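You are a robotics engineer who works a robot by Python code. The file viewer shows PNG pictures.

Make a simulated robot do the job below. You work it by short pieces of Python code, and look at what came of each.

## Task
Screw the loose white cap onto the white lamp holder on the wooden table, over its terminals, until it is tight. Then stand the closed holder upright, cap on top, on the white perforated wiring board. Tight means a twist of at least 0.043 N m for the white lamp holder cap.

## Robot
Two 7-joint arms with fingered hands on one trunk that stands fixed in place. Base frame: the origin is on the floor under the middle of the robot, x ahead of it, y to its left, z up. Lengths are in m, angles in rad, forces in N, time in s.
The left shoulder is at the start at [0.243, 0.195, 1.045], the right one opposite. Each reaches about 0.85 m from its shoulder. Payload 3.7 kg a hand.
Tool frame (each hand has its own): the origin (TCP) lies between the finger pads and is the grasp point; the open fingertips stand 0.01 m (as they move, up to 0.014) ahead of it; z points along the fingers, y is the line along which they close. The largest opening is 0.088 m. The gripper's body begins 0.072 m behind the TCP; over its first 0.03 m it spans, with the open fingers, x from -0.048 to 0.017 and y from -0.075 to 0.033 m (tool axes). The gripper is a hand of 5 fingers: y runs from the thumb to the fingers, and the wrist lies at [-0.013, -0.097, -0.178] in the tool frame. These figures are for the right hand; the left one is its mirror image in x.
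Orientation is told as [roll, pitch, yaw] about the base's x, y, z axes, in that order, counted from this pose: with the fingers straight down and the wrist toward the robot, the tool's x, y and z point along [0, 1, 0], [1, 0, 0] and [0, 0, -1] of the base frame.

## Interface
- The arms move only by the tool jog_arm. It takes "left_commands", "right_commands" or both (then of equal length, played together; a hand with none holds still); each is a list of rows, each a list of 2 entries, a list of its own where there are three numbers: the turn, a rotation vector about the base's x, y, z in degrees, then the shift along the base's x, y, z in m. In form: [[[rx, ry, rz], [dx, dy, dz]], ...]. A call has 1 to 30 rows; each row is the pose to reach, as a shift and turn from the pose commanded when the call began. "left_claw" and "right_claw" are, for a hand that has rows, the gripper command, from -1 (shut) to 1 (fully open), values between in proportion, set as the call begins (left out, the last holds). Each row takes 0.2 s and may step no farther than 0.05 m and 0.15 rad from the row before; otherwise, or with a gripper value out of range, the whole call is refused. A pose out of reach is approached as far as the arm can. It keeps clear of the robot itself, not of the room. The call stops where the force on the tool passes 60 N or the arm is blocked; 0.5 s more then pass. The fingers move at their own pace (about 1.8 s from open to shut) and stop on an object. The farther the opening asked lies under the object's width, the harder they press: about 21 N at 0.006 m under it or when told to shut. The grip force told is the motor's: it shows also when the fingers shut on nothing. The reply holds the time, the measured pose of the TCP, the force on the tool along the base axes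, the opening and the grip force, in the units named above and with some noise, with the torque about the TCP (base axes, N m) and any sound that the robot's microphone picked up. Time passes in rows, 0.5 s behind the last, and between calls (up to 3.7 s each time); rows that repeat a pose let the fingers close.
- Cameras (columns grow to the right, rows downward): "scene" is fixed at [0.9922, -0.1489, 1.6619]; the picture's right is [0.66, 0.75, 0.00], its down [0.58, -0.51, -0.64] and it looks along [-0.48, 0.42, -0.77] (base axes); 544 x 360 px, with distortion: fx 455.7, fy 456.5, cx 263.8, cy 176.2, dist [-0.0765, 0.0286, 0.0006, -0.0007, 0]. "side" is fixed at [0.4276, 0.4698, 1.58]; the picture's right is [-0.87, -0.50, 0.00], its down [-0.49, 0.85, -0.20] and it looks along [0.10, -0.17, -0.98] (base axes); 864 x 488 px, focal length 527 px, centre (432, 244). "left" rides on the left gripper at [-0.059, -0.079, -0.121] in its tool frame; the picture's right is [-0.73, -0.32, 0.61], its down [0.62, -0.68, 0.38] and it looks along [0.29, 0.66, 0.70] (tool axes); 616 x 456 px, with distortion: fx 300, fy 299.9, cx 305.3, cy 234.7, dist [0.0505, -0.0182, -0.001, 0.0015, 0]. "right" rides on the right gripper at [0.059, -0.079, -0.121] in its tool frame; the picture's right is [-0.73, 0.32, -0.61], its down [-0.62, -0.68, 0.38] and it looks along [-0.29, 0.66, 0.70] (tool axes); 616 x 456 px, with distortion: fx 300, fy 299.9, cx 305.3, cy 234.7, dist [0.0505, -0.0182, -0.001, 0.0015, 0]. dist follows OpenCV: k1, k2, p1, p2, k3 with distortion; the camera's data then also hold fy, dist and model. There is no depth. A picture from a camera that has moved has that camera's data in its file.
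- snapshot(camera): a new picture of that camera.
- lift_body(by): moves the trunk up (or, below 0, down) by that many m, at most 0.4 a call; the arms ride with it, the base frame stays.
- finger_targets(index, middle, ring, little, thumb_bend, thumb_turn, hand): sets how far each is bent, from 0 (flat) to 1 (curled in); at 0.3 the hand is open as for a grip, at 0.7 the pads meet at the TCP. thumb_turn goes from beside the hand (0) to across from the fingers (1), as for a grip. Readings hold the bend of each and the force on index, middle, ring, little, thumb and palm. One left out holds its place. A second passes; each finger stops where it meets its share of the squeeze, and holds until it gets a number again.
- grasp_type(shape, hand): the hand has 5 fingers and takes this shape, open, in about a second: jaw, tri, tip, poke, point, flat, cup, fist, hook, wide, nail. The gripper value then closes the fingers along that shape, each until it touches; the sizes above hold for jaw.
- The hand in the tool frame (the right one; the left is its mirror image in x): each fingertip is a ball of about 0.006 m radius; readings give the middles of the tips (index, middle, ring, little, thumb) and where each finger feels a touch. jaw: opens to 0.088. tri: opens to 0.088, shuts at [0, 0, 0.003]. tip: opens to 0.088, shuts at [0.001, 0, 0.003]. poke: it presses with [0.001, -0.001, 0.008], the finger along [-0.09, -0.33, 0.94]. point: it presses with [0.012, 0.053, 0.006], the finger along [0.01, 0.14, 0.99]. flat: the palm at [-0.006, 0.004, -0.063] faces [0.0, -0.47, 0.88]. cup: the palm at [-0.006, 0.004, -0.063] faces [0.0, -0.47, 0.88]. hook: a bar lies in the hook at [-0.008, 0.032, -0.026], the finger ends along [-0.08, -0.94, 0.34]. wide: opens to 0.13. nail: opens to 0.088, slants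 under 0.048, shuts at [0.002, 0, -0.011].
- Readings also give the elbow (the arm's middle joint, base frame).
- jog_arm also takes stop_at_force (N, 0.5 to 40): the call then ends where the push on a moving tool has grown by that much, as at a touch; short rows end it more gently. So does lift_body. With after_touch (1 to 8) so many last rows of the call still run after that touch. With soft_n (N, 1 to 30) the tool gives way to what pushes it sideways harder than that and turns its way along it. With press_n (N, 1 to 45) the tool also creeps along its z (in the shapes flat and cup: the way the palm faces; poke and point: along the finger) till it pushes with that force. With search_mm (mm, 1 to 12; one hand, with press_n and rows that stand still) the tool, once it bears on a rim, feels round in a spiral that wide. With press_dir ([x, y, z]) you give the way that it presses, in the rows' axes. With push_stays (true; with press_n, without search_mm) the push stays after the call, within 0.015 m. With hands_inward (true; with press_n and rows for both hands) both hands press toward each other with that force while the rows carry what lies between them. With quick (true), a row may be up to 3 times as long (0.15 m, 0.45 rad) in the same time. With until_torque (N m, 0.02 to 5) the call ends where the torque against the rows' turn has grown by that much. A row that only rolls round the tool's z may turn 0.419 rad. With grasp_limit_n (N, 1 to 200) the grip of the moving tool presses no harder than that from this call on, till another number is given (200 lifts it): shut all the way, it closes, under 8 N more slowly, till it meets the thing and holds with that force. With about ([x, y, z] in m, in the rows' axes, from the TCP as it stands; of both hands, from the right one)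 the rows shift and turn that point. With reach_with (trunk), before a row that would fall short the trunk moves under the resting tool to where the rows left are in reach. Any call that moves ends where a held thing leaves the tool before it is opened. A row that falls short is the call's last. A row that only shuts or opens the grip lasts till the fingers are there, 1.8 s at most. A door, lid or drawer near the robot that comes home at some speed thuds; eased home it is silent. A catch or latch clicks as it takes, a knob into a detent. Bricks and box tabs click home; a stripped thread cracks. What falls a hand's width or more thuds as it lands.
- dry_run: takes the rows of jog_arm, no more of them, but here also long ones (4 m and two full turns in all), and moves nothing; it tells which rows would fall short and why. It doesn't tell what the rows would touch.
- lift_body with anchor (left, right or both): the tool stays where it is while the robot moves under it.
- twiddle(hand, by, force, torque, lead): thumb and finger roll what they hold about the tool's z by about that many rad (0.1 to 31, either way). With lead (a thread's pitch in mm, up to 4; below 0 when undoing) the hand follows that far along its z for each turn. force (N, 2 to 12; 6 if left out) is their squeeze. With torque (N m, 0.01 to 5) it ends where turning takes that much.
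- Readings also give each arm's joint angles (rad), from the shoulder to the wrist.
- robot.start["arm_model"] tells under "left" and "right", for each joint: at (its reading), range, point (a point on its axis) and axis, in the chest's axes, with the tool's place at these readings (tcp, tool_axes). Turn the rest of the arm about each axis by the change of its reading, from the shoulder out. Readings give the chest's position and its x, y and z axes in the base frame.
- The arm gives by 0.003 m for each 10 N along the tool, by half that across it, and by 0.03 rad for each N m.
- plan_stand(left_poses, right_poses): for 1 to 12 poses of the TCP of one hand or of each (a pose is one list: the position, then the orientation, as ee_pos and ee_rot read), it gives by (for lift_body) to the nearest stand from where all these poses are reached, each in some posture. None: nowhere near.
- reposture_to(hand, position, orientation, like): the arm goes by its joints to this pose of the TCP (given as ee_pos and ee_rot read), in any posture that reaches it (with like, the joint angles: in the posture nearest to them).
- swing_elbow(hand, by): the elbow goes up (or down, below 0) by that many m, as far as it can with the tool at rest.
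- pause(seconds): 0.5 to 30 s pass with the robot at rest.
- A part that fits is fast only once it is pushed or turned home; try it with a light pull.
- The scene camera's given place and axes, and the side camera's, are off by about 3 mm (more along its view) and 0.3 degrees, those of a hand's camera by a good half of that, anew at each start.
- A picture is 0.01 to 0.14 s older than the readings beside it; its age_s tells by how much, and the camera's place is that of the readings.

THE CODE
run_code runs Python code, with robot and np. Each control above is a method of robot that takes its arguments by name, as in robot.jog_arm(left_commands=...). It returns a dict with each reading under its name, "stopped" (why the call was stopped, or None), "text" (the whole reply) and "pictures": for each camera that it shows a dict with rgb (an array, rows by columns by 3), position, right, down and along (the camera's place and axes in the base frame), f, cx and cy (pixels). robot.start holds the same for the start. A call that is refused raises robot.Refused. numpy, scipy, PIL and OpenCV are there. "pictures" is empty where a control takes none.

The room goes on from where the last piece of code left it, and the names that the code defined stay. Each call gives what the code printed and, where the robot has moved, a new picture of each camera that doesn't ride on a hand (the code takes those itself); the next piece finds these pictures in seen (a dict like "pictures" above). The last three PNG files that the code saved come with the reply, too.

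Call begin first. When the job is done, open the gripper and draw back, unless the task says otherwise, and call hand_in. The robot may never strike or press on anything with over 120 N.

Request:
begin()

```text
The code runs in /workdir/runs/start0.
t: 0.0
left_ee_pos: [0.3404, 0.5032, 0.8106]
left_ee_rot: [0.0, 0.0, -0.001]
left_force: [-0.1, 0.3, -0.1]
left_ft_torque: [0.01, -0.04, -0.01]
left_width: 0.0876
left_grasp_force: 0.1
left_shape: jaw
left_bend: [0.3, 0.3, 0.3, 0.3, 0.3, 0.97]
left_finger forces: [0.0, 0.0, 0.0, 0.0, 0.0, 0.1]
left_fingertips: [[-0.0045, 0.0488, 0.0016], [0.0086, 0.0499, 0.003], [0.023, 0.0505, 0.0005], [0.0364, 0.0477, -0.016], [0.0004, -0.0502, 0.0011]]
left_joint angles: [-0.618, 0.485, 1.379, 2.264, 1.621, -1.045, -0.442]
left_elbow: [-0.0293, 0.3753, 0.9742]
right_ee_pos: [0.6123, 0.0834, 0.8717]
right_ee_rot: [-0.001, 0.001, 0.002]
right_force: [-0.1, 0.4, 0.5]
right_ft_torque: [-0.03, -0.03, 0.02]
right_width: 0.0877
right_grasp_force: 0.1
right_shape: jaw
right_bend: [0.3, 0.3, 0.3, 0.3, 0.3, 0.97]
right_finger forces: [0.1, 0.1, 0.0, 0.0, 0.0, 0.1]
right_fingertips: [[0.0045, 0.0493, 0.0021], [-0.0096, 0.05, 0.0032], [-0.023, 0.0501, -0.0005], [-0.0358, 0.0485, -0.0163], [0.0002, -0.0497, 0.0007]]
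right_joint angles: [2.007, 0.164, -1.312, 2.066, -2.41, 1.983, -1.553]
right_elbow: [0.5639, -0.22, 0.9588]
trunk travel left (down, up): [-0.075, 0.34]
chest position: [0.228, -0.0004, 1.0587]
chest axes: [[0.7525, 0.0003, -0.6586], [-0.0004, 1.0, 0.0], [0.6586, 0.0003, 0.7525]]
at 0 s; pictures: scene, side
```

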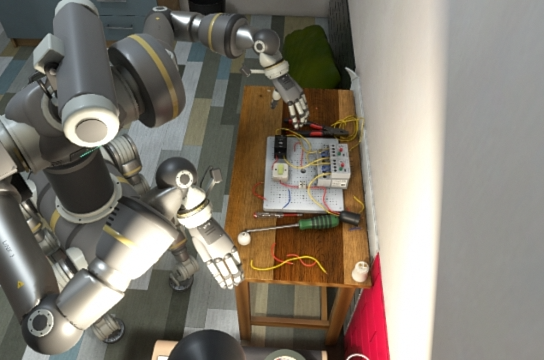

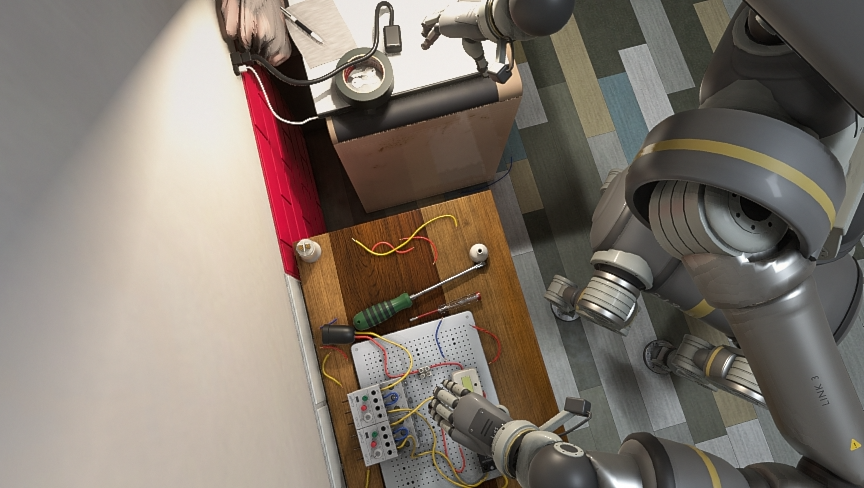

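```python
import numpy as np, cv2
from PIL import Image
print(robot.start.keys())
for k,v in robot.start['pictures'].items():
    print(k,{a:b for a,b in v.items() if a!='rgb'}, v['rgb'].shape)
print(robot.start['arm_model'])
def save(p,name,box=None,s=1):
    im=Image.fromarray(p['rgb'] if isinstance(p,dict) else p)
    if box: im=im.crop(box)
    if s!=1: im=im.resize((int(im.width*s),int(im.height*s)),Image.BICUBIC)
    im.save(name)
P=robot.start['pictures']
save(P['side'],'a.png',(270,170,590,488),3.5)
save(P['scene'],'b.png',(200,70,400,310),4.5)
r=robot.snapshot(camera='right'); print(r.keys())
l=robot.snapshot(camera='left')
save(np.hstack([l['pictures']['left']['rgb'],r['pictures']['right']['rgb']]),'c.png')
```

```text
dict_keys(['stopped', 'text', 't', 'left_ee_pos', 'left_ee_rot', 'left_force', 'left_ft_torque', 'left_width', 'left_grasp_force', 'left_shape', 'left_bend', 'left_finger forces', 'left_fingertips', 'left_joint angles', 'left_elbow', 'right_ee_pos', 'right_ee_rot', 'right_force', 'right_ft_torque', 'right_width', 'right_grasp_force', 'right_shape', 'right_bend', 'right_finger forces', 'right_fingertips', 'right_joint angles', 'right_elbow', 'trunk travel left (down, up)', 'chest position', 'chest axes', 'pictures', 'arm_model'])
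scene {'position': array([ 0.9922, -0.1489,  1.6619]), 'right': array([0.6632, 0.7485, 0.    ]), 'down': array([ 0.5766, -0.5109, -0.6376]), 'along': array([-0.4773,  0.4229, -0.7703]), 'f': 455.7, 'cx': 263.8, 'cy': 176.2, 'fy': 456.5, 'dist': array([-0.0765,  0.0286,  0.0006, -0.0007,  0.    ]), 'model': 'radial', 'age_s': 0.115} (360, 544, 3)
right {'position': array([0.532 , 0.1421, 0.9916]), 'right': array([ 0.3227, -0.7255,  0.6078]), 'down': array([-0.6809, -0.624 , -0.3834]), 'along': array([ 0.6574, -0.2902, -0.6954]), 'f': 300.0, 'cx': 305.3, 'cy': 234.7, 'fy': 299.9, 'dist': array([ 0.0505, -0.0182, -0.001 ,  0.0015,  0.    ]), 'model': 'radial', 'age_s': 0.115} (456, 616, 3)
left {'position': array([0.2623, 0.4472, 0.9323]), 'right': array([-0.323 , -0.7266, -0.6064]), 'down': array([-0.6812,  0.6234, -0.384 ]), 'along': array([ 0.657 ,  0.2891, -0.6963]), 'f': 300.0, 'cx': 305.3, 'cy': 234.7, 'fy': 299.9, 'dist': array([ 0.0505, -0.0182, -0.001 ,  0.0015,  0.    ]), 'model': 'radial', 'age_s': 0.09} (456, 616, 3)
side {'position': array([0.4276, 0.4698, 1.58  ]), 'right': array([-0.8688, -0.4952,  0.    ]), 'down': array([-0.4854,  0.8516, -0.1977]), 'along': array([ 0.0979, -0.1717, -0.9803]), 'f': 527.1, 'cx': 432.0, 'cy': 244.0, 'age_s': 0.108} (488, 864, 3)
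{'left': {'at': [-0.61854, 0.4845, 1.37898, 2.26404, 1.62228, -1.0451, -0.44227], 'range': [[-1.15192, 2.96706], [-0.40143, 2.56563], [-2.56563, 2.56563], [0.03491, 2.51327], [-2.86234, 2.86234], [-2.00713, 2.00713], [-3.00197, 3.00197]], 'point': [[0.02, 0.125, 0.0], [0.02, 0.195, 0.0], [-0.0312, 0.2415, -0.072], [-0.1381, 0.3761, -0.2321], [-0.0779, 0.4399, -0.1786], [0.0581, 0.5173, -0.0402], [0.112, 0.5173, -0.0515]], 'axis': [[0.0, -1.0, 0.0], [0.8147, 0.0, -0.5799], [0.5131, -0.4658, 0.7209], [0.7483, -0.1686, -0.6416], [-0.6513, -0.3705, -0.6622], [0.0874, -0.9035, 0.4196], [-0.9788, 0.0003, 0.2046]], 'slides': [False, False, False, False, False, False, False], 'tcp': [0.2482, 0.5046, -0.1102], 'tool_axes': [[0.0002, 1.0, -0.0006], [0.7525, 0.0002, 0.6586], [0.6586, -0.0006, -0.7525]]}, 'right': {'at': [2.00678, 0.16441, -1.31161, 2.06699, -2.41082, 1.982, -1.55299], 'range': [[-1.15192, 2.96706], [-0.40143, 2.56563], [-2.56563, 2.56563], [0.03491, 2.51327], [-2.86234, 2.86234], [-2.00713, 2.00713], [-3.00197, 3.00197]], 'point': [[0.02, -0.125, 0.0], [0.02, -0.195, 0.0], [0.1093, -0.2113, 0.0416], [0.3187, -0.2208, 0.1476], [0.3039, -0.1215, 0.1692], [0.2215, 0.07, 0.1827], [0.2753, 0.07, 0.1715]], 'axis': [[0.0, -1.0, 0.0], [0.4223, 0.0, -0.9065], [0.8943, -0.1636, 0.4166], [-0.4462, -0.2528, 0.8585], [-0.3949, 0.9165, 0.0646], [-0.2039, -0.0188, -0.9788], [0.979, 0.0001, -0.2039]], 'slides': [False, False, False, False, False, False, False], 'tcp': [0.4115, 0.0826, 0.1128], 'tool_axes': [[-0.0003, 1.0, -0.001], [0.752, 0.0009, 0.6591], [0.6591, -0.0006, -0.752]]}}
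dict_keys(['stopped', 'text', 'taken', 'pictures'])
at 0 s; pictures: a.png, b.png, c.png
```

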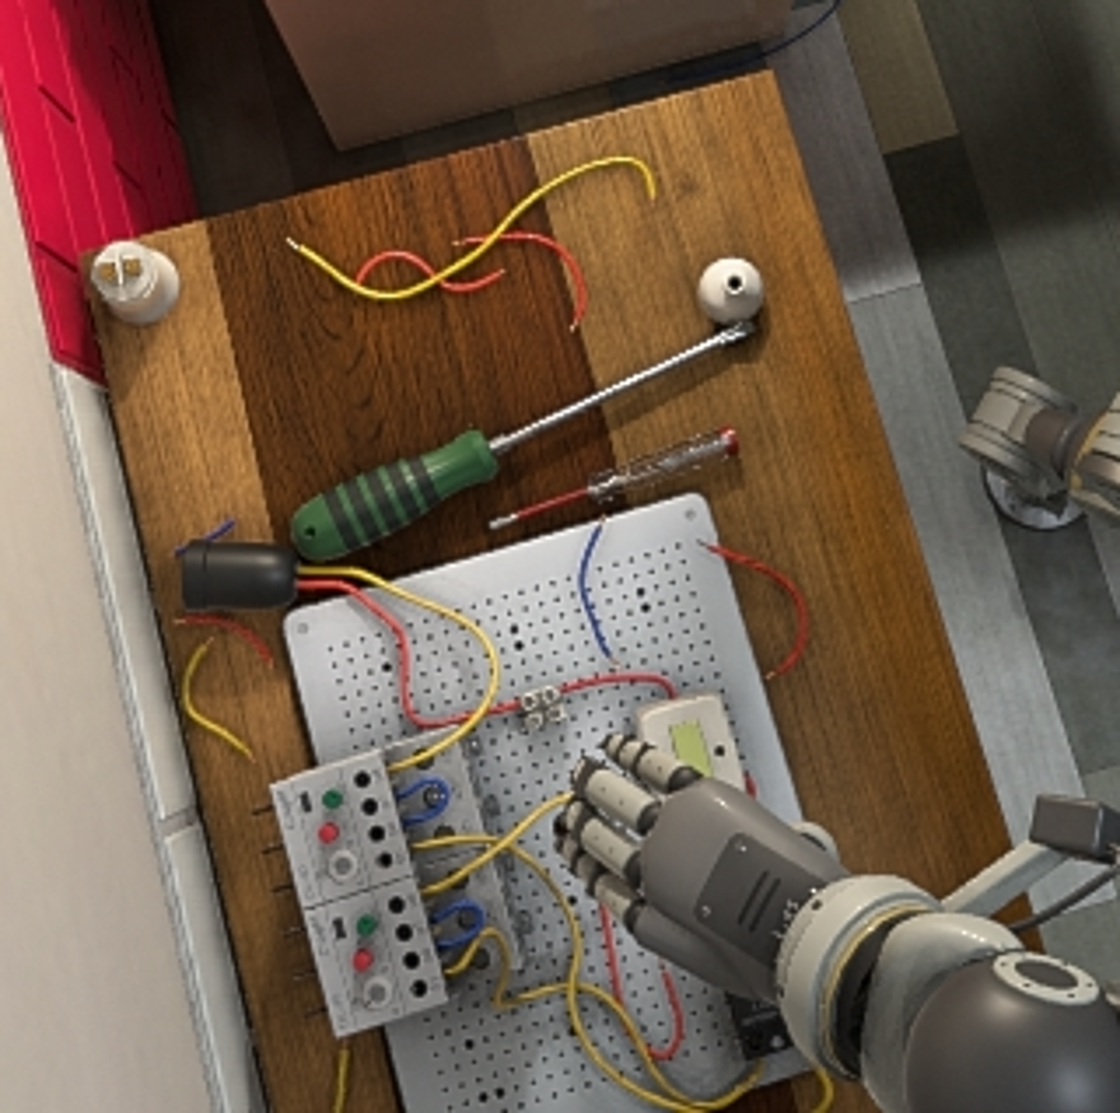

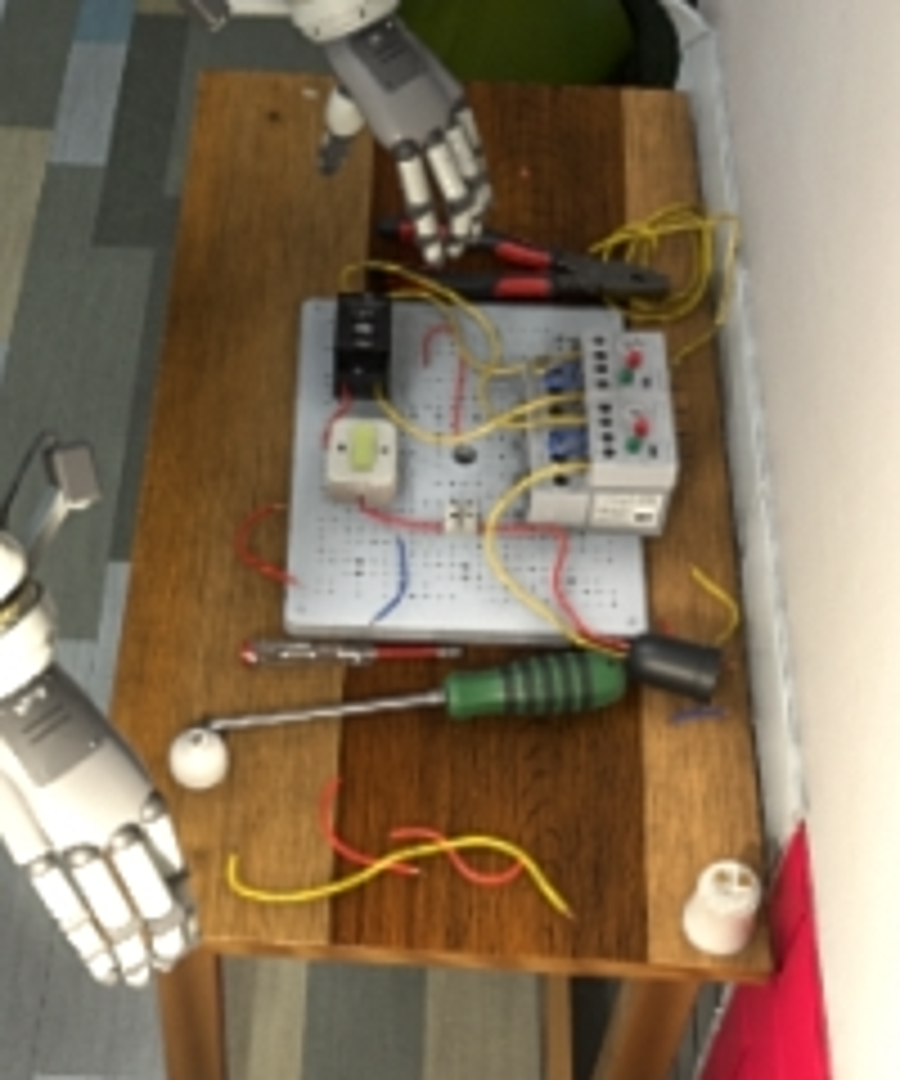

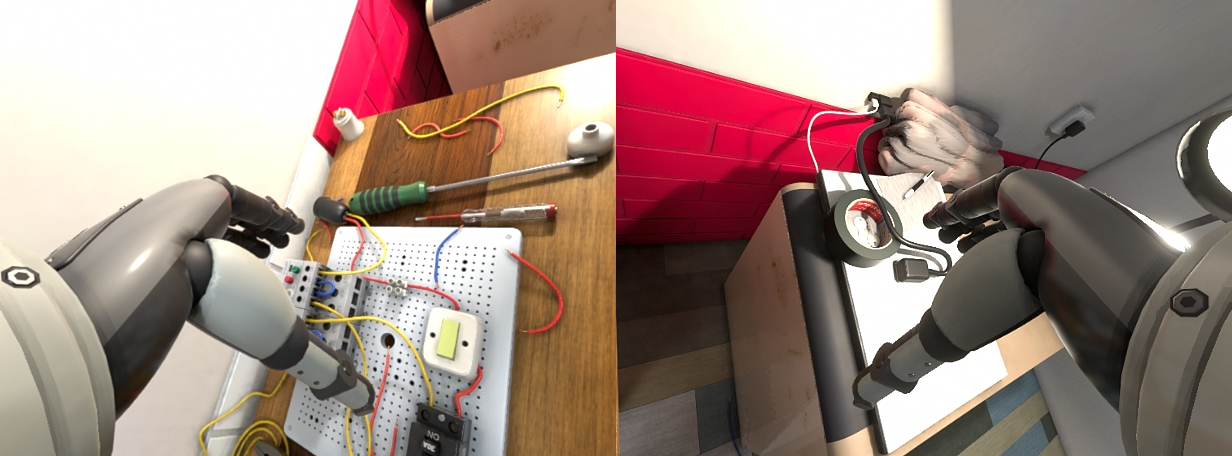

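```python
def Kd(p):
    K=np.array([[p['f'],0,p['cx']],[0,p.get('fy',p['f']),p['cy']],[0,0,1.]])
    return K, np.array(p.get('dist',np.zeros(5)),float)
def Rc(p): return np.array([p['right'],p['down'],p['along']],float)
def ray(p,u,v):
    K,d=Kd(p)
    n=cv2.undistortPoints(np.array([[[u,v]]],float),K,d).ravel()
    w=Rc(p).T@np.array([n[0],n[1],1]); return np.array(p['position'],float), w/np.linalg.norm(w)
def proj(p,X):
    K,d=Kd(p); X=np.atleast_2d(X)
    c=(X-np.array(p['position']))@Rc(p).T
    o=cv2.projectPoints(c.reshape(-1,1,3),np.zeros(3),np.zeros(3),K,d)[0].reshape(-1,2)
    return o if len(o)>1 else o[0]
def tri(*obs):
    A=np.zeros((3,3));b=np.zeros(3);R=[]
    for p,u,v in obs:
        o,w=ray(p,u,v);M=np.eye(3)-np.outer(w,w);A+=M;b+=M@o;R.append((o,M))
    X=np.linalg.solve(A,b)
    return X,[round(float(np.linalg.norm(M@(X-o))),4) for o,M in R]
def onz(p,u,v,z):
    o,w=ray(p,u,v);return o+w*(z-o[2])/w[2]
np.set_printoptions(precision=4,suppress=True)
S=P['side'];C=P['scene'];L=l['pictures']['left']
sa=lambda x,y:(S,270+x/3.5-.5,170+y/3.5-.5)
sb=lambda x,y:(C,200+x/4.5-.5,70+y/4.5-.5)
print('cap top',tri(sa(735,283),sb(198,737),(L,591,127)))
print('holder top',tri(sa(120,268),sb(735,877),(L,341,113)))
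print('table corner near',tri(sa(772,70),sb(75,935)))
print('table corner far',tri(sa(78,255),sb(772,968)))
print('board screw',tri(sa(691,514),sb(297,618),(L,509,236)))
print('board screw2',tri(sa(302,629),sb(633,621)))
print('terminal',tri(sa(542,708),sb(461,516),(L,398,287)))
print('red tip',tri(sa(733,441),sb(247,653),(L,552,212)))
print('yellow tip',tri(sa(292,242),sb(570,914),(L,398,121)))
save(L,'a.png',(300,60,616,330),3.5)
```

```text
cap top (array([0.4433, 0.2631, 0.5885]), [0.0021, 0.0008, 0.0027])
holder top (array([0.7324, 0.4231, 0.6097]), [0.001, 0.0016, 0.0006])
table corner near (array([0.4831, 0.1325, 0.5517]), [0.0008, 0.0008])
table corner far (array([0.7739, 0.4252, 0.5539]), [0.0001, 0.0001])
board screw (array([0.4043, 0.3815, 0.5664]), [0.0032, 0.0028, 0.0044])
board screw2 (array([0.5538, 0.5397, 0.5693]), [0.0009, 0.0009])
terminal (array([0.4226, 0.5105, 0.5828]), [0.002, 0.0012, 0.0017])
red tip (array([0.4028, 0.3372, 0.5651]), [0.0032, 0.0009, 0.0035])
yellow tip (array([0.6714, 0.3607, 0.5599]), [0.0017, 0.0015, 0.0031])
at 0 s; pictures: a.png
```

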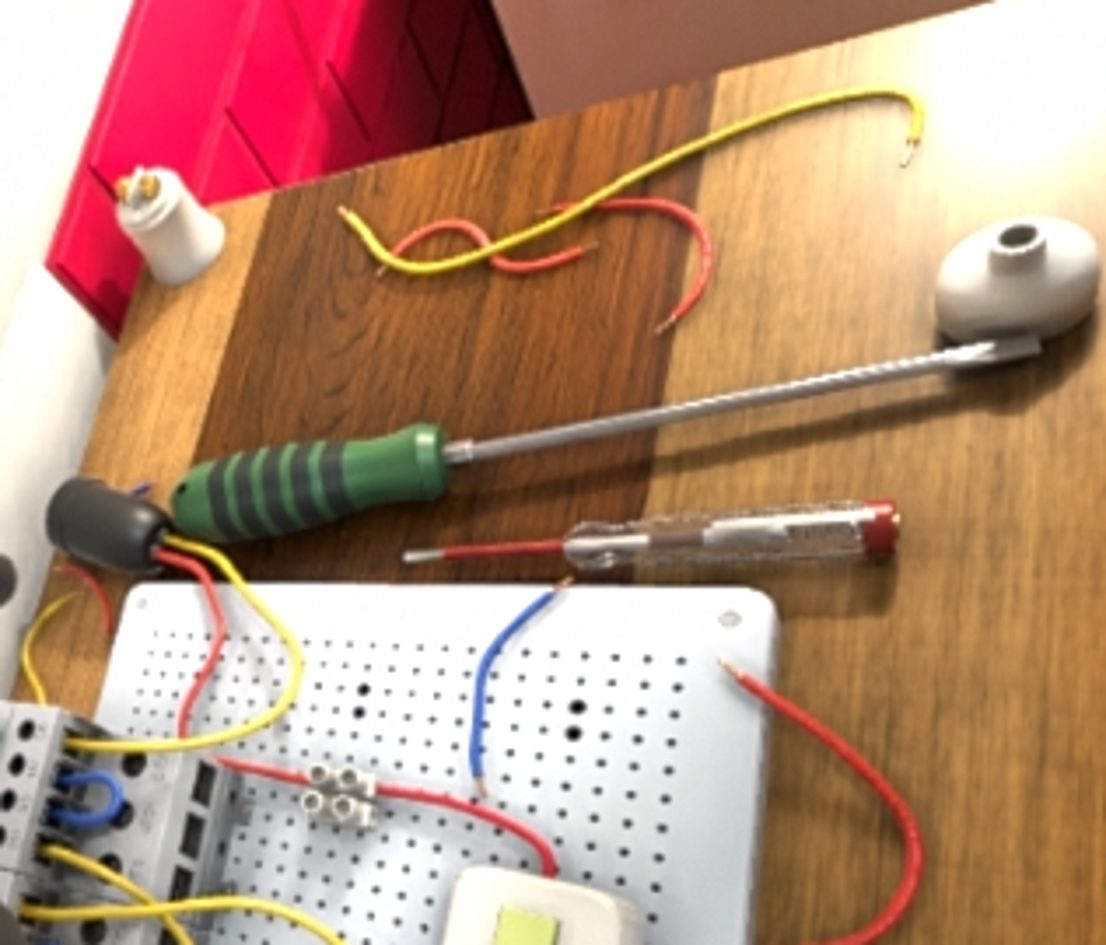

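```python
from scipy.spatial.transform import Rotation as Rot
R0=np.array([[0,1,0],[1,0,0],[0,0,-1.]]).T
def rpy2R(r): return Rot.from_euler('xyz',r).as_matrix()@R0
def R2rpy(R): return Rot.from_matrix(R@R0.T).as_euler('xyz')
ST=dict(robot.start)
def upd(r):
    for k,v in r.items():
        if k not in('pictures',): ST[k]=v
    return r
def pose(h): return np.array(ST[h+'_ee_pos'],float), rpy2R(ST[h+'_ee_rot'])
def rows_to(h,p,R=None,step=0.03,astep=0.12,n=None):
    p0,Ra=pose(h)
    rv=np.zeros(3) if R is None else Rot.from_matrix(R@Ra.T).as_rotvec()
    d=np.zeros(3) if p is None else np.array(p)-p0
    if n is None: n=int(max(1,np.ceil(np.linalg.norm(d)/step),np.ceil(np.linalg.norm(rv)/astep)))
    return [[list(np.degrees(rv)*i/n),list(d*i/n)] for i in range(1,n+1)]
def show(h):
    print(h,'pos',ST[h+'_ee_pos'],'rot',ST[h+'_ee_rot'],'F',ST[h+'_force'],'T',ST[h+'_ft_torque'],'w',ST[h+'_width'],'g',ST[h+'_grasp_force'],'ff',ST[h+'_finger forces'],'\n   q',ST[h+'_joint angles'],'elbow',ST[h+'_elbow'],'stopped',ST['stopped'])
def go(h,p,R=None,step=0.03,astep=0.12,hold=0,claw=None,quiet=False,**kw):
    rows=rows_to(h,p,R,step,astep); rows+= [rows[-1]]*hold
    a={h+'_commands':rows}
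    if claw is not None:a[h+'_claw']=claw
    r=upd(robot.jog_arm(**a,**kw))
    if not quiet: show(h)
    return r
def dry(h,p,R=None):
    r=robot.dry_run(**{h+'_commands':rows_to(h,p,R)}); print(r['text']); return r
def snap(c): return robot.snapshot(camera=c)['pictures'][c]
O=np.array([0.4831,0.1325,0.553]);U=np.array([.705,.709,0]);U/=np.linalg.norm(U);V=np.array([-U[1],U[0],0]);Z=np.array([0,0,1.])
def T(u,v,w=0): return O+u*U+v*V+w*Z
def iT(X): d=np.array(X)-O; return np.array([d@U,d@V,d[2]])
Rr=r['pictures']['right']
# cabinet features
print('tape centre',iT(tri((S,363,76),(Rr,862-616,228))[0]),tri((S,363,76),(Rr,862-616,228)))
X=tri((S,318,116),(Rr,819-616,171));print('board corner',X,iT(X[0]))
X=tri((S,246,68),(Rr,871-616,104));print('plug',X,iT(X[0]))
X=tri((S,285,273),sb(805,820),(L,313,135));print('red corner',X,iT(X[0]))
for nm,X in dict(cap=[0.4433,0.2631,0.5885],holder=[0.7324,0.4231,0.6097],b1=[0.4043,0.3815,0.5664],b2=[0.5538,0.5397,0.5693]).items(): print(nm,iT(X))
save(S,'a.png',(200,0,620,300),2.6)
print(robot.dry_run(left_commands=rows_to('left',[0.58,0.38,0.74]))['text'])
```

```text
tape centre [ 0.1901 -0.2638  0.0803] (array([0.8042, 0.0813, 0.6333]), [0.0021, 0.0021])
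board corner (array([0.8505, 0.1847, 0.6096]), [0.0034, 0.0034]) [ 0.2961 -0.2238  0.0566]
plug (array([0.9897, 0.1916, 0.6709]), [0.0016, 0.0016]) [ 0.3991 -0.3176  0.1179]
red corner (array([0.7356, 0.4824, 0.6138]), [0.0023, 0.0015, 0.0015]) [0.4262 0.0676 0.0608]
cap [0.0645 0.1203 0.0355]
holder [0.3818 0.0281 0.0567]
b1 [0.121  0.2314 0.0134]
b2 [0.3386 0.237  0.0163]
every row is in reach
left fingertips at the last pose, as now bent (base frame): [[0.63, 0.376, 0.739], [0.631, 0.39, 0.738], [0.631, 0.404, 0.741], [0.629, 0.417, 0.757], [0.531, 0.381, 0.74]]
at 0 s; pictures: scene, side, a.png
```

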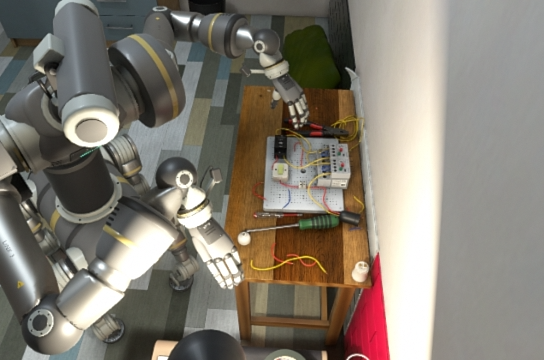

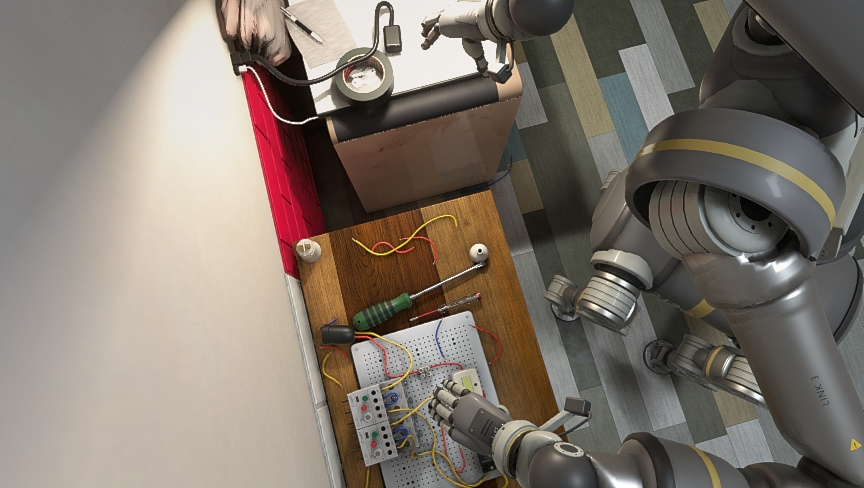

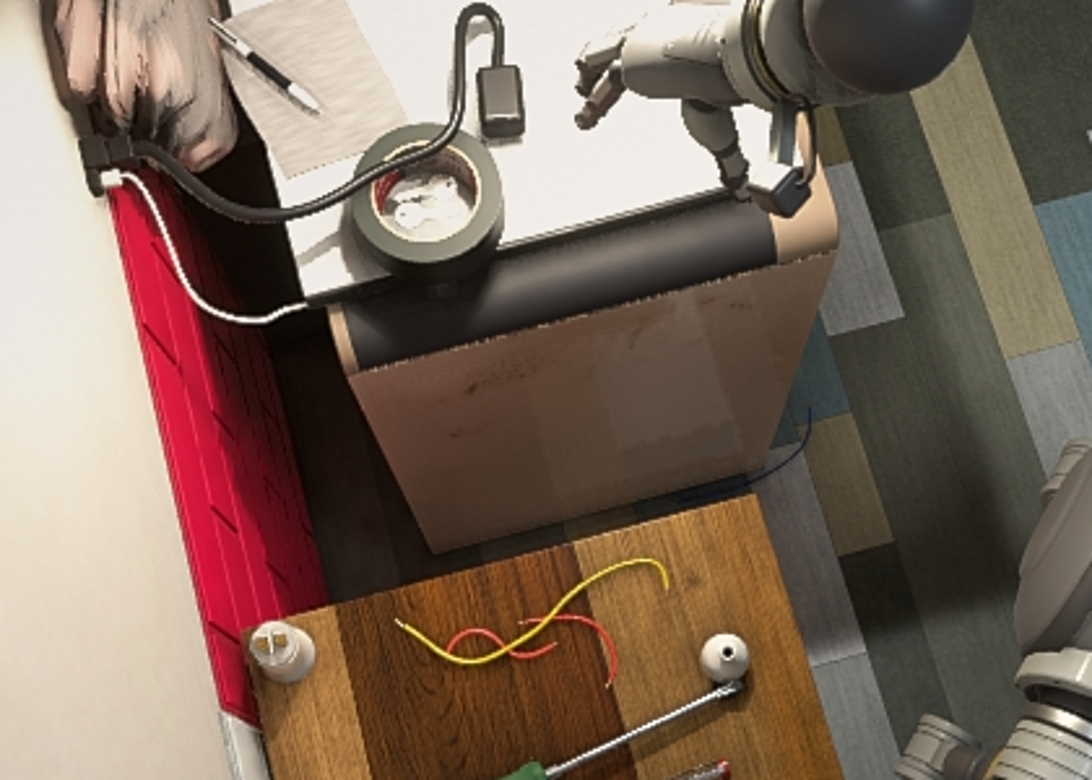

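```python
AM=robot.start['arm_model']
from scipy.optimize import least_squares
def fk(h,q,chest=None):
    m=AM[h];R=np.eye(3);t=np.zeros(3);pts=[]
    for i in range(7):
        p=np.array(m['point'][i]);a=np.array(m['axis'][i]);a=a/np.linalg.norm(a)
        pts.append(R@p+t)
        Ri=Rot.from_rotvec(a*(q[i]-m['at'][i])).as_matrix()
        t=R@(p-Ri@p)+t;R=R@Ri
    cp,ca=(np.array(ST['chest position']),np.array(ST['chest axes']).T) if chest is None else chest
    return cp+ca@(R@np.array(m['tcp'])+t), ca@R@np.array(m['tool_axes']).T,[cp+ca@p for p in pts]
def ik(h,p,R,q0,w=0.002):
    rg=np.array(AM[h]['range']);q0=np.clip(q0,rg[:,0]+.06,rg[:,1]-.06)
    def f(q):
        a,b,_=fk(h,q);return np.r_[a-p,0.2*Rot.from_matrix(b@R.T).as_rotvec(),w*(q-q0)]
    s=least_squares(f,q0,bounds=(rg[:,0]+.05,rg[:,1]-.05));return s.x,np.linalg.norm(s.fun[:6])
for h in('left','right'):
    a,b,pts=fk(h,ST[h+'_joint angles']);print(a,R2rpy(b));print(np.array(pts))
def side(a,e,flip=False):
    a=np.radians(a);e=np.radians(e)
    z=np.array([np.cos(e)*np.cos(a),np.cos(e)*np.sin(a),-np.sin(e)]);y=np.array([-np.sin(a),np.cos(a),0])
    if flip:y=-y
    return np.array([np.cross(y,z),y,z]).T
Hp=T(0.382,0.028,0.03)
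for a in(0,20,45):
  for e in(20,35):
    R=side(a,e);q,er=ik('left',Hp,R,np.array(ST['left_joint angles']))
    pts=fk('left',q)[2]
    print(a,e,q.round(2),round(er,4),'elbow',iT(pts[3]).round(3),'wrist',iT(pts[5]).round(3),iT(pts[6]).round(3))
    print('   ',robot.dry_run(left_commands=rows_to('left',Hp,R))['text'])
```

```text
[0.3422 0.5045 0.8124] [ 0.0006 -0.0002  0.0005]
[[ 0.243   0.1246  1.0455]
 [ 0.243   0.1946  1.0455]
 [ 0.157   0.2411  1.025 ]
 [-0.0288  0.3757  0.9749]
 [ 0.0517  0.4395  0.9755]
 [ 0.2452  0.5169  0.9902]
 [ 0.2783  0.517   0.9462]]
[0.6119 0.0822 0.8724] [-0.0021  0.0001  0.0005]
[[ 0.2431 -0.1254  1.0455]
 [ 0.2431 -0.1954  1.0455]
 [ 0.3377 -0.2116  1.018 ]
 [ 0.5651 -0.2209  0.9599]
 [ 0.5682 -0.1216  0.9859]
 [ 0.5151  0.0699  1.0502]
 [ 0.5482  0.0698  1.0063]]
0 20 [ 0.82 -0.08  0.54  1.35  2.    0.19 -0.73] 0.0001 elbow [-0.092  0.166  0.164] wrist [0.192 0.081 0.079] [0.245 0.075 0.064]
    every row is in reach
left fingertips at the last pose, as now bent (base frame): [[0.737, 0.474, 0.588], [0.734, 0.474, 0.575], [0.726, 0.474, 0.562], [0.707, 0.472, 0.556], [0.735, 0.375, 0.584]]
0 35 [ 0.79  0.04  0.35  1.46  2.49  0.57 -1.2 ] 0.0001 elbow [-0.073  0.196  0.163] wrist [0.205 0.068 0.122] [0.254 0.066 0.096]
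    every row is in reach
left fingertips at the last pose, as now bent (base frame): [[0.738, 0.474, 0.587], [0.731, 0.474, 0.575], [0.721, 0.474, 0.565], [0.7, 0.472, 0.564], [0.735, 0.375, 0.584]]
20 20 [ 1.   -0.27  0.73  1.25  1.27  0.44 -0.19] 0.0001 elbow [-0.095  0.086  0.185] wrist [0.186 0.013 0.079] [0.237 0.026 0.064]
    left hand would fall short: row 17 (row 17: the arm would meet the robot's body; short by 0.016 m and 0.07 rad; another posture of the arm reaches the last pose; with reach_with the robot looks for a place from which the rows are in reach)
left fingertips at the last pose, as now bent (base frame): [[0.721, 0.472, 0.588], [0.717, 0.471, 0.575], [0.709, 0.469, 0.562], [0.692, 0.46, 0.556], [0.752, 0.378, 0.584]]
20 35 [ 1.11 -0.35  0.87  1.35  1.75  0.47 -0.98] 0.0001 elbow [-0.092  0.049  0.204] wrist [0.202 0.005 0.122] [0.249 0.02  0.096]
    every row is in reach
left fingertips at the last pose, as now bent (base frame): [[0.721, 0.472, 0.587], [0.714, 0.471, 0.575], [0.704, 0.467, 0.565], [0.686, 0.458, 0.564], [0.752, 0.378, 0.584]]
45 20 [ 1.23 -0.24  0.77  0.9   1.11  0.99  0.06] 0.0002 elbow [-0.042  0.046  0.216] wrist [ 0.21  -0.068  0.079] [ 0.252 -0.035  0.064]
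    left hand would fall short: row 15, 21 (row 15: the arm would meet the robot's body; short by 0.018 m and 0.105 rad; another posture of the arm reaches the last pose; with reach_with the robot looks for a place from which the rows are in reach)
left fingertips at the last pose, as now bent (base frame): [[0.702, 0.462, 0.588], [0.698, 0.46, 0.575], [0.693, 0.454, 0.562], [0.681, 0.439, 0.556], [0.77, 0.39, 0.584]]
45 35 [ 1.32 -0.32  0.95  1.04  1.25  0.91 -0.38] 0.0001 elbow [-0.046  0.016  0.235] wrist [ 0.229 -0.068  0.122] [ 0.265 -0.035  0.096]
    every row is in reach
left fingertips at the last pose, as now bent (base frame): [[0.702, 0.462, 0.587], [0.697, 0.458, 0.575], [0.689, 0.451, 0.565], [0.676, 0.435, 0.564], [0.77, 0.39, 0.584]]
at 0 s; pictures: scene, side
```

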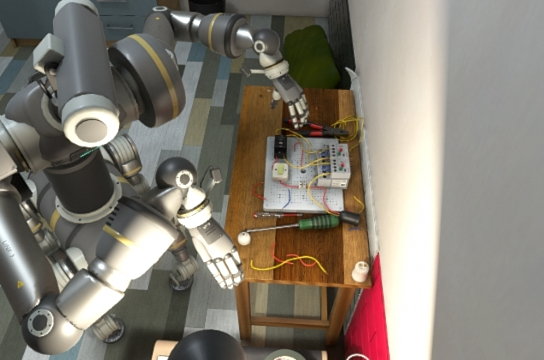

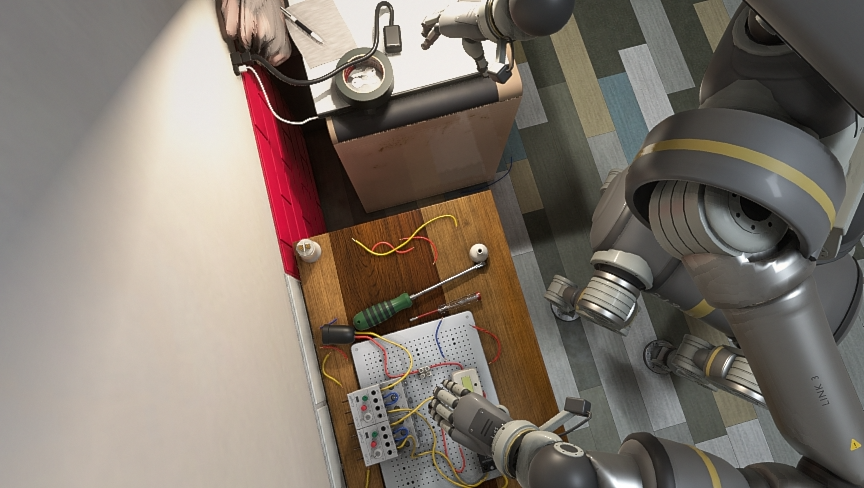

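```python
R=side(10,35)
p=T(0.25,0.09,0.20)
dry('left',p,R)
go('left',p,R,hold=1)
L1=snap('left');save(L1,'a.png',s=1.6)
```

```text
left hand would fall short: row 10, 11, 12, 13 (row 10: joint 4 at its end (1 is at the shoulder); short by 0.017 m and 0.122 rad; another posture of the arm reaches the last pose; with reach_with the robot looks for a place from which the rows are in reach)
left fingertips at the last pose, as now bent (base frame): [[0.593, 0.424, 0.757], [0.586, 0.423, 0.745], [0.575, 0.422, 0.735], [0.555, 0.416, 0.734], [0.606, 0.326, 0.754]]
left pos [0.4782, 0.4363, 0.7797] rot [-0.516, -0.231, 0.927] F [0.6, 0.2, -1.1] T [-0.04, -0.01, 0.0] w 0.0876 g 0.1 ff [0.0, 0.0, 0.0, 0.0, 0.0, 0.0] 
   q [-0.017, 0.262, 0.855, 2.512, 0.567, -1.004, 0.82] elbow [0.046, 0.3043, 0.7984] stopped None
at 2 s; pictures: scene, side, a.png
```

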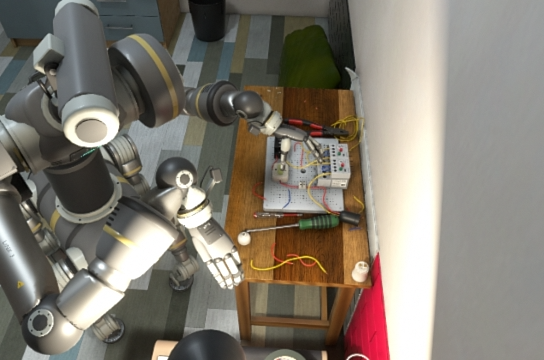

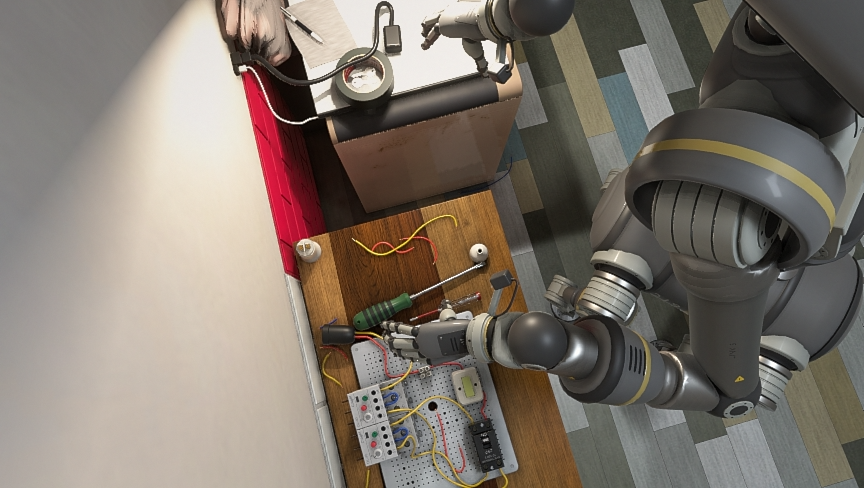

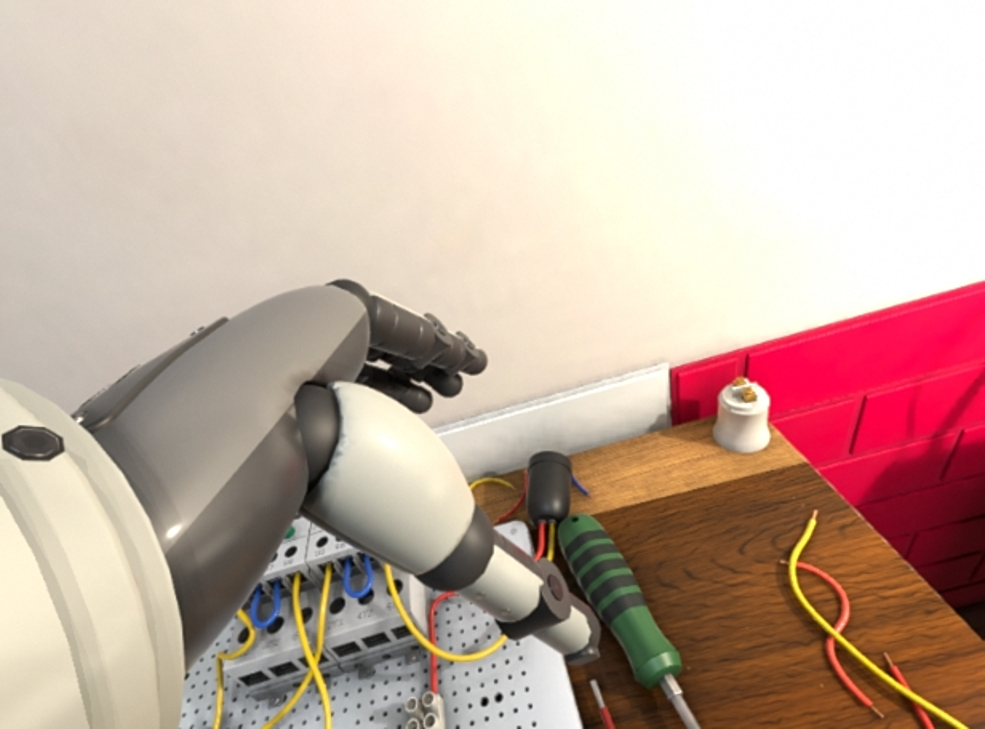

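```python
def ok(h,p,R=None):
    t=robot.dry_run(**{h+'_commands':rows_to(h,p,R)})['text']
    if 'every row is in reach' not in t: print(t); return False
    return True
def sgo(h,p,R=None,**k):
    if ok(h,p,R): return go(h,p,R,**k)
    raise RuntimeError('not in reach')
sgo('left',T(0.28,0.10,0.15),side(10,45),hold=1)
L1=snap('left');save(L1,'a.png',s=1.6)
c=proj(L1,T(0.382,0.028,0.03));print(c)
save(L1,'b.png',(int(c[0])-60,int(c[1])-60,int(c[0])+60,int(c[1])+60),8)
```

```text
left pos [0.6112, 0.4007, 0.7037] rot [-0.785, 0.004, 1.742] F [-0.8, 0.1, -0.9] T [0.0, 0.0, -0.02] w 0.0876 g 0.1 ff [0.1, 0.0, 0.0, 0.0, 0.1, 0.0] 
   q [0.527, 0.103, 0.237, 2.185, -0.529, -1.316, 1.799] elbow [0.2095, 0.2373, 0.7144] stopped None
[430.8818 337.335 ]
at 5 s; pictures: scene, side, a.png, b.png
```

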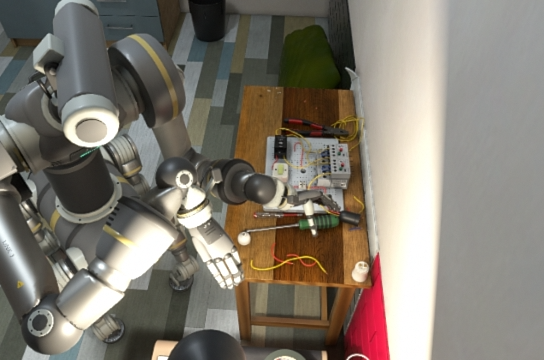

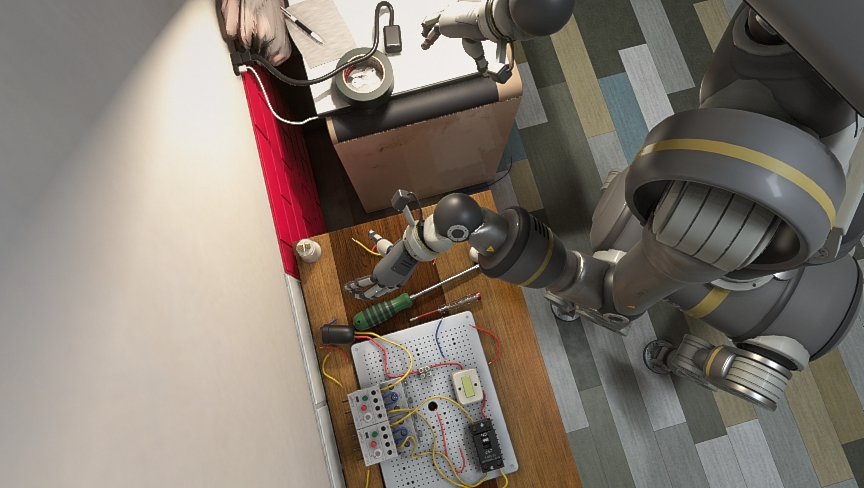

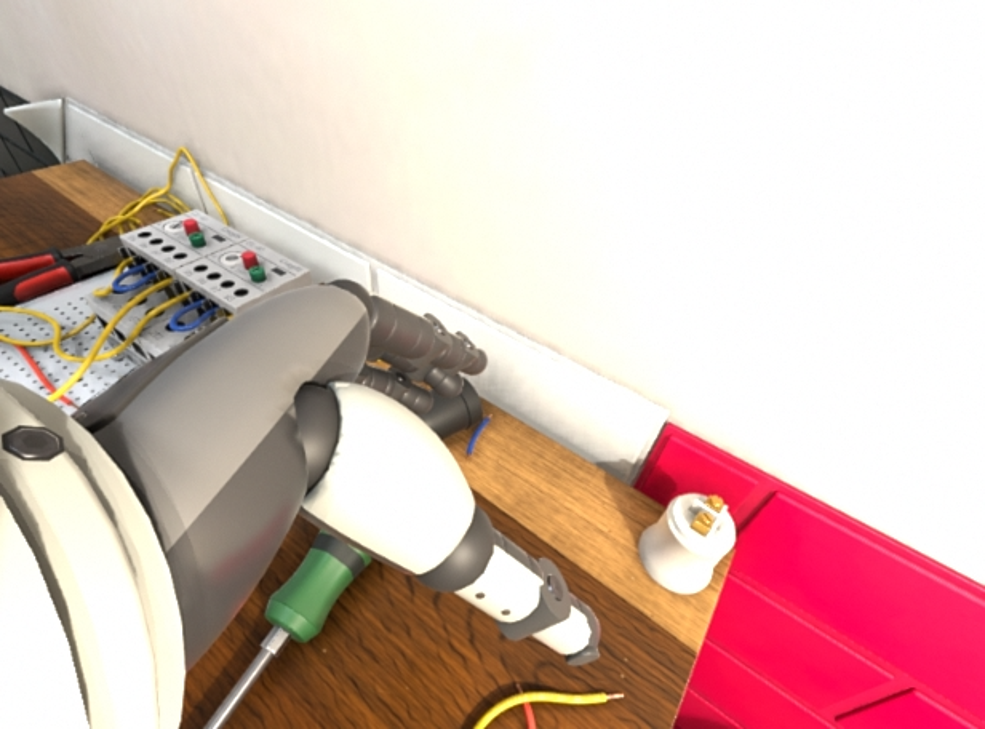

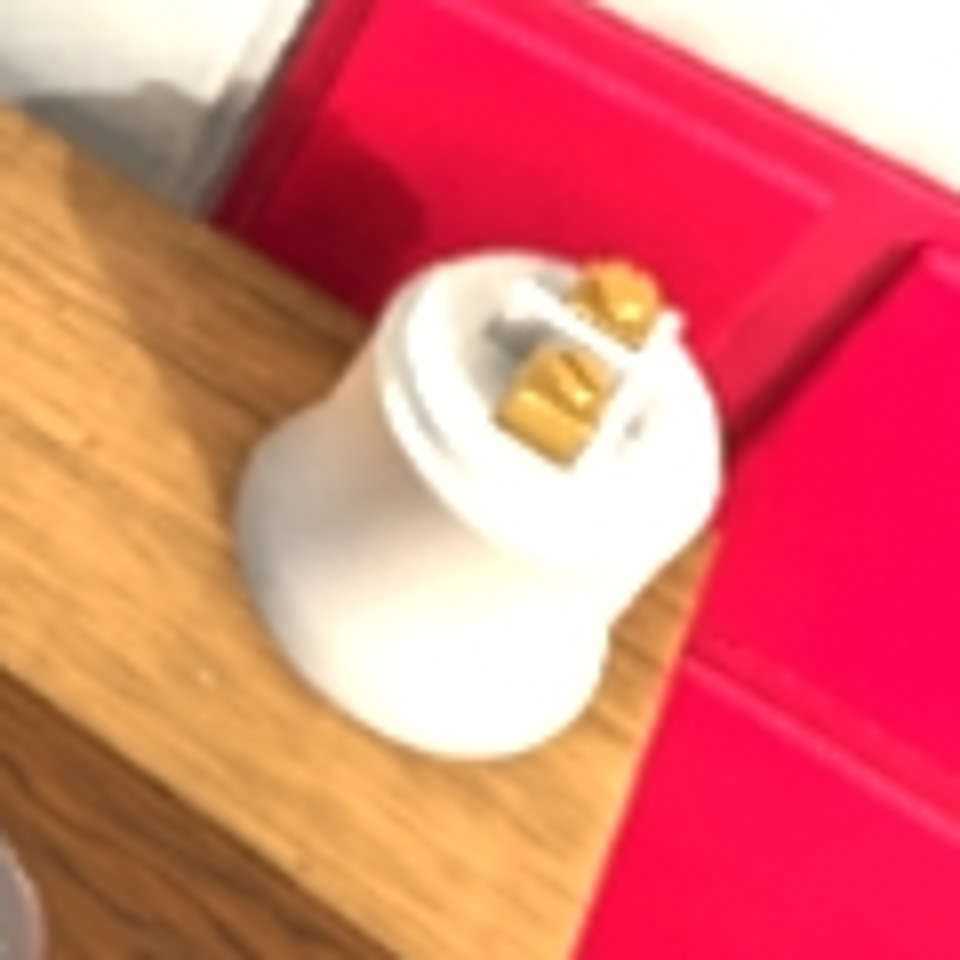

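```python
upd(robot.swing_elbow(hand='left',by=0.06));show('left')
sgo('left',T(0.29,0.05,0.10),side(20,25),hold=1)
L2=snap('left');save(L2,'a.png',s=1.6)
c=proj(L2,T(0.382,0.028,0.03));print(c)
save(L2,'b.png',(int(c[0])-60,int(c[1])-60,int(c[0])+60,int(c[1])+60),8)
```

```text
left pos [0.6111, 0.4009, 0.7035] rot [-0.783, 0.002, 1.742] F [-0.8, -0.7, 0.0] T [0.03, 0.0, -0.01] w 0.0876 g 0.1 ff [0.0, 0.1, 0.0, 0.0, 0.0, 0.0] 
   q [0.478, 0.604, -0.056, 2.187, -0.354, -1.55, 2.29] elbow [0.2065, 0.3818, 0.7702] stopped None
left pos [0.6479, 0.3737, 0.6536] rot [-1.14, 0.005, 1.919] F [-0.3, 0.5, -1.0] T [0.01, 0.0, 0.03] w 0.0876 g 0.1 ff [0.0, 0.0, 0.0, 0.0, 0.0, 0.0] 
   q [0.581, 0.374, -0.229, 1.847, -0.887, -1.379, 2.756] elbow [0.229, 0.3114, 0.7306] stopped None
[369.9623 326.6712]
at 7 s; pictures: scene, side, a.png, b.png
```

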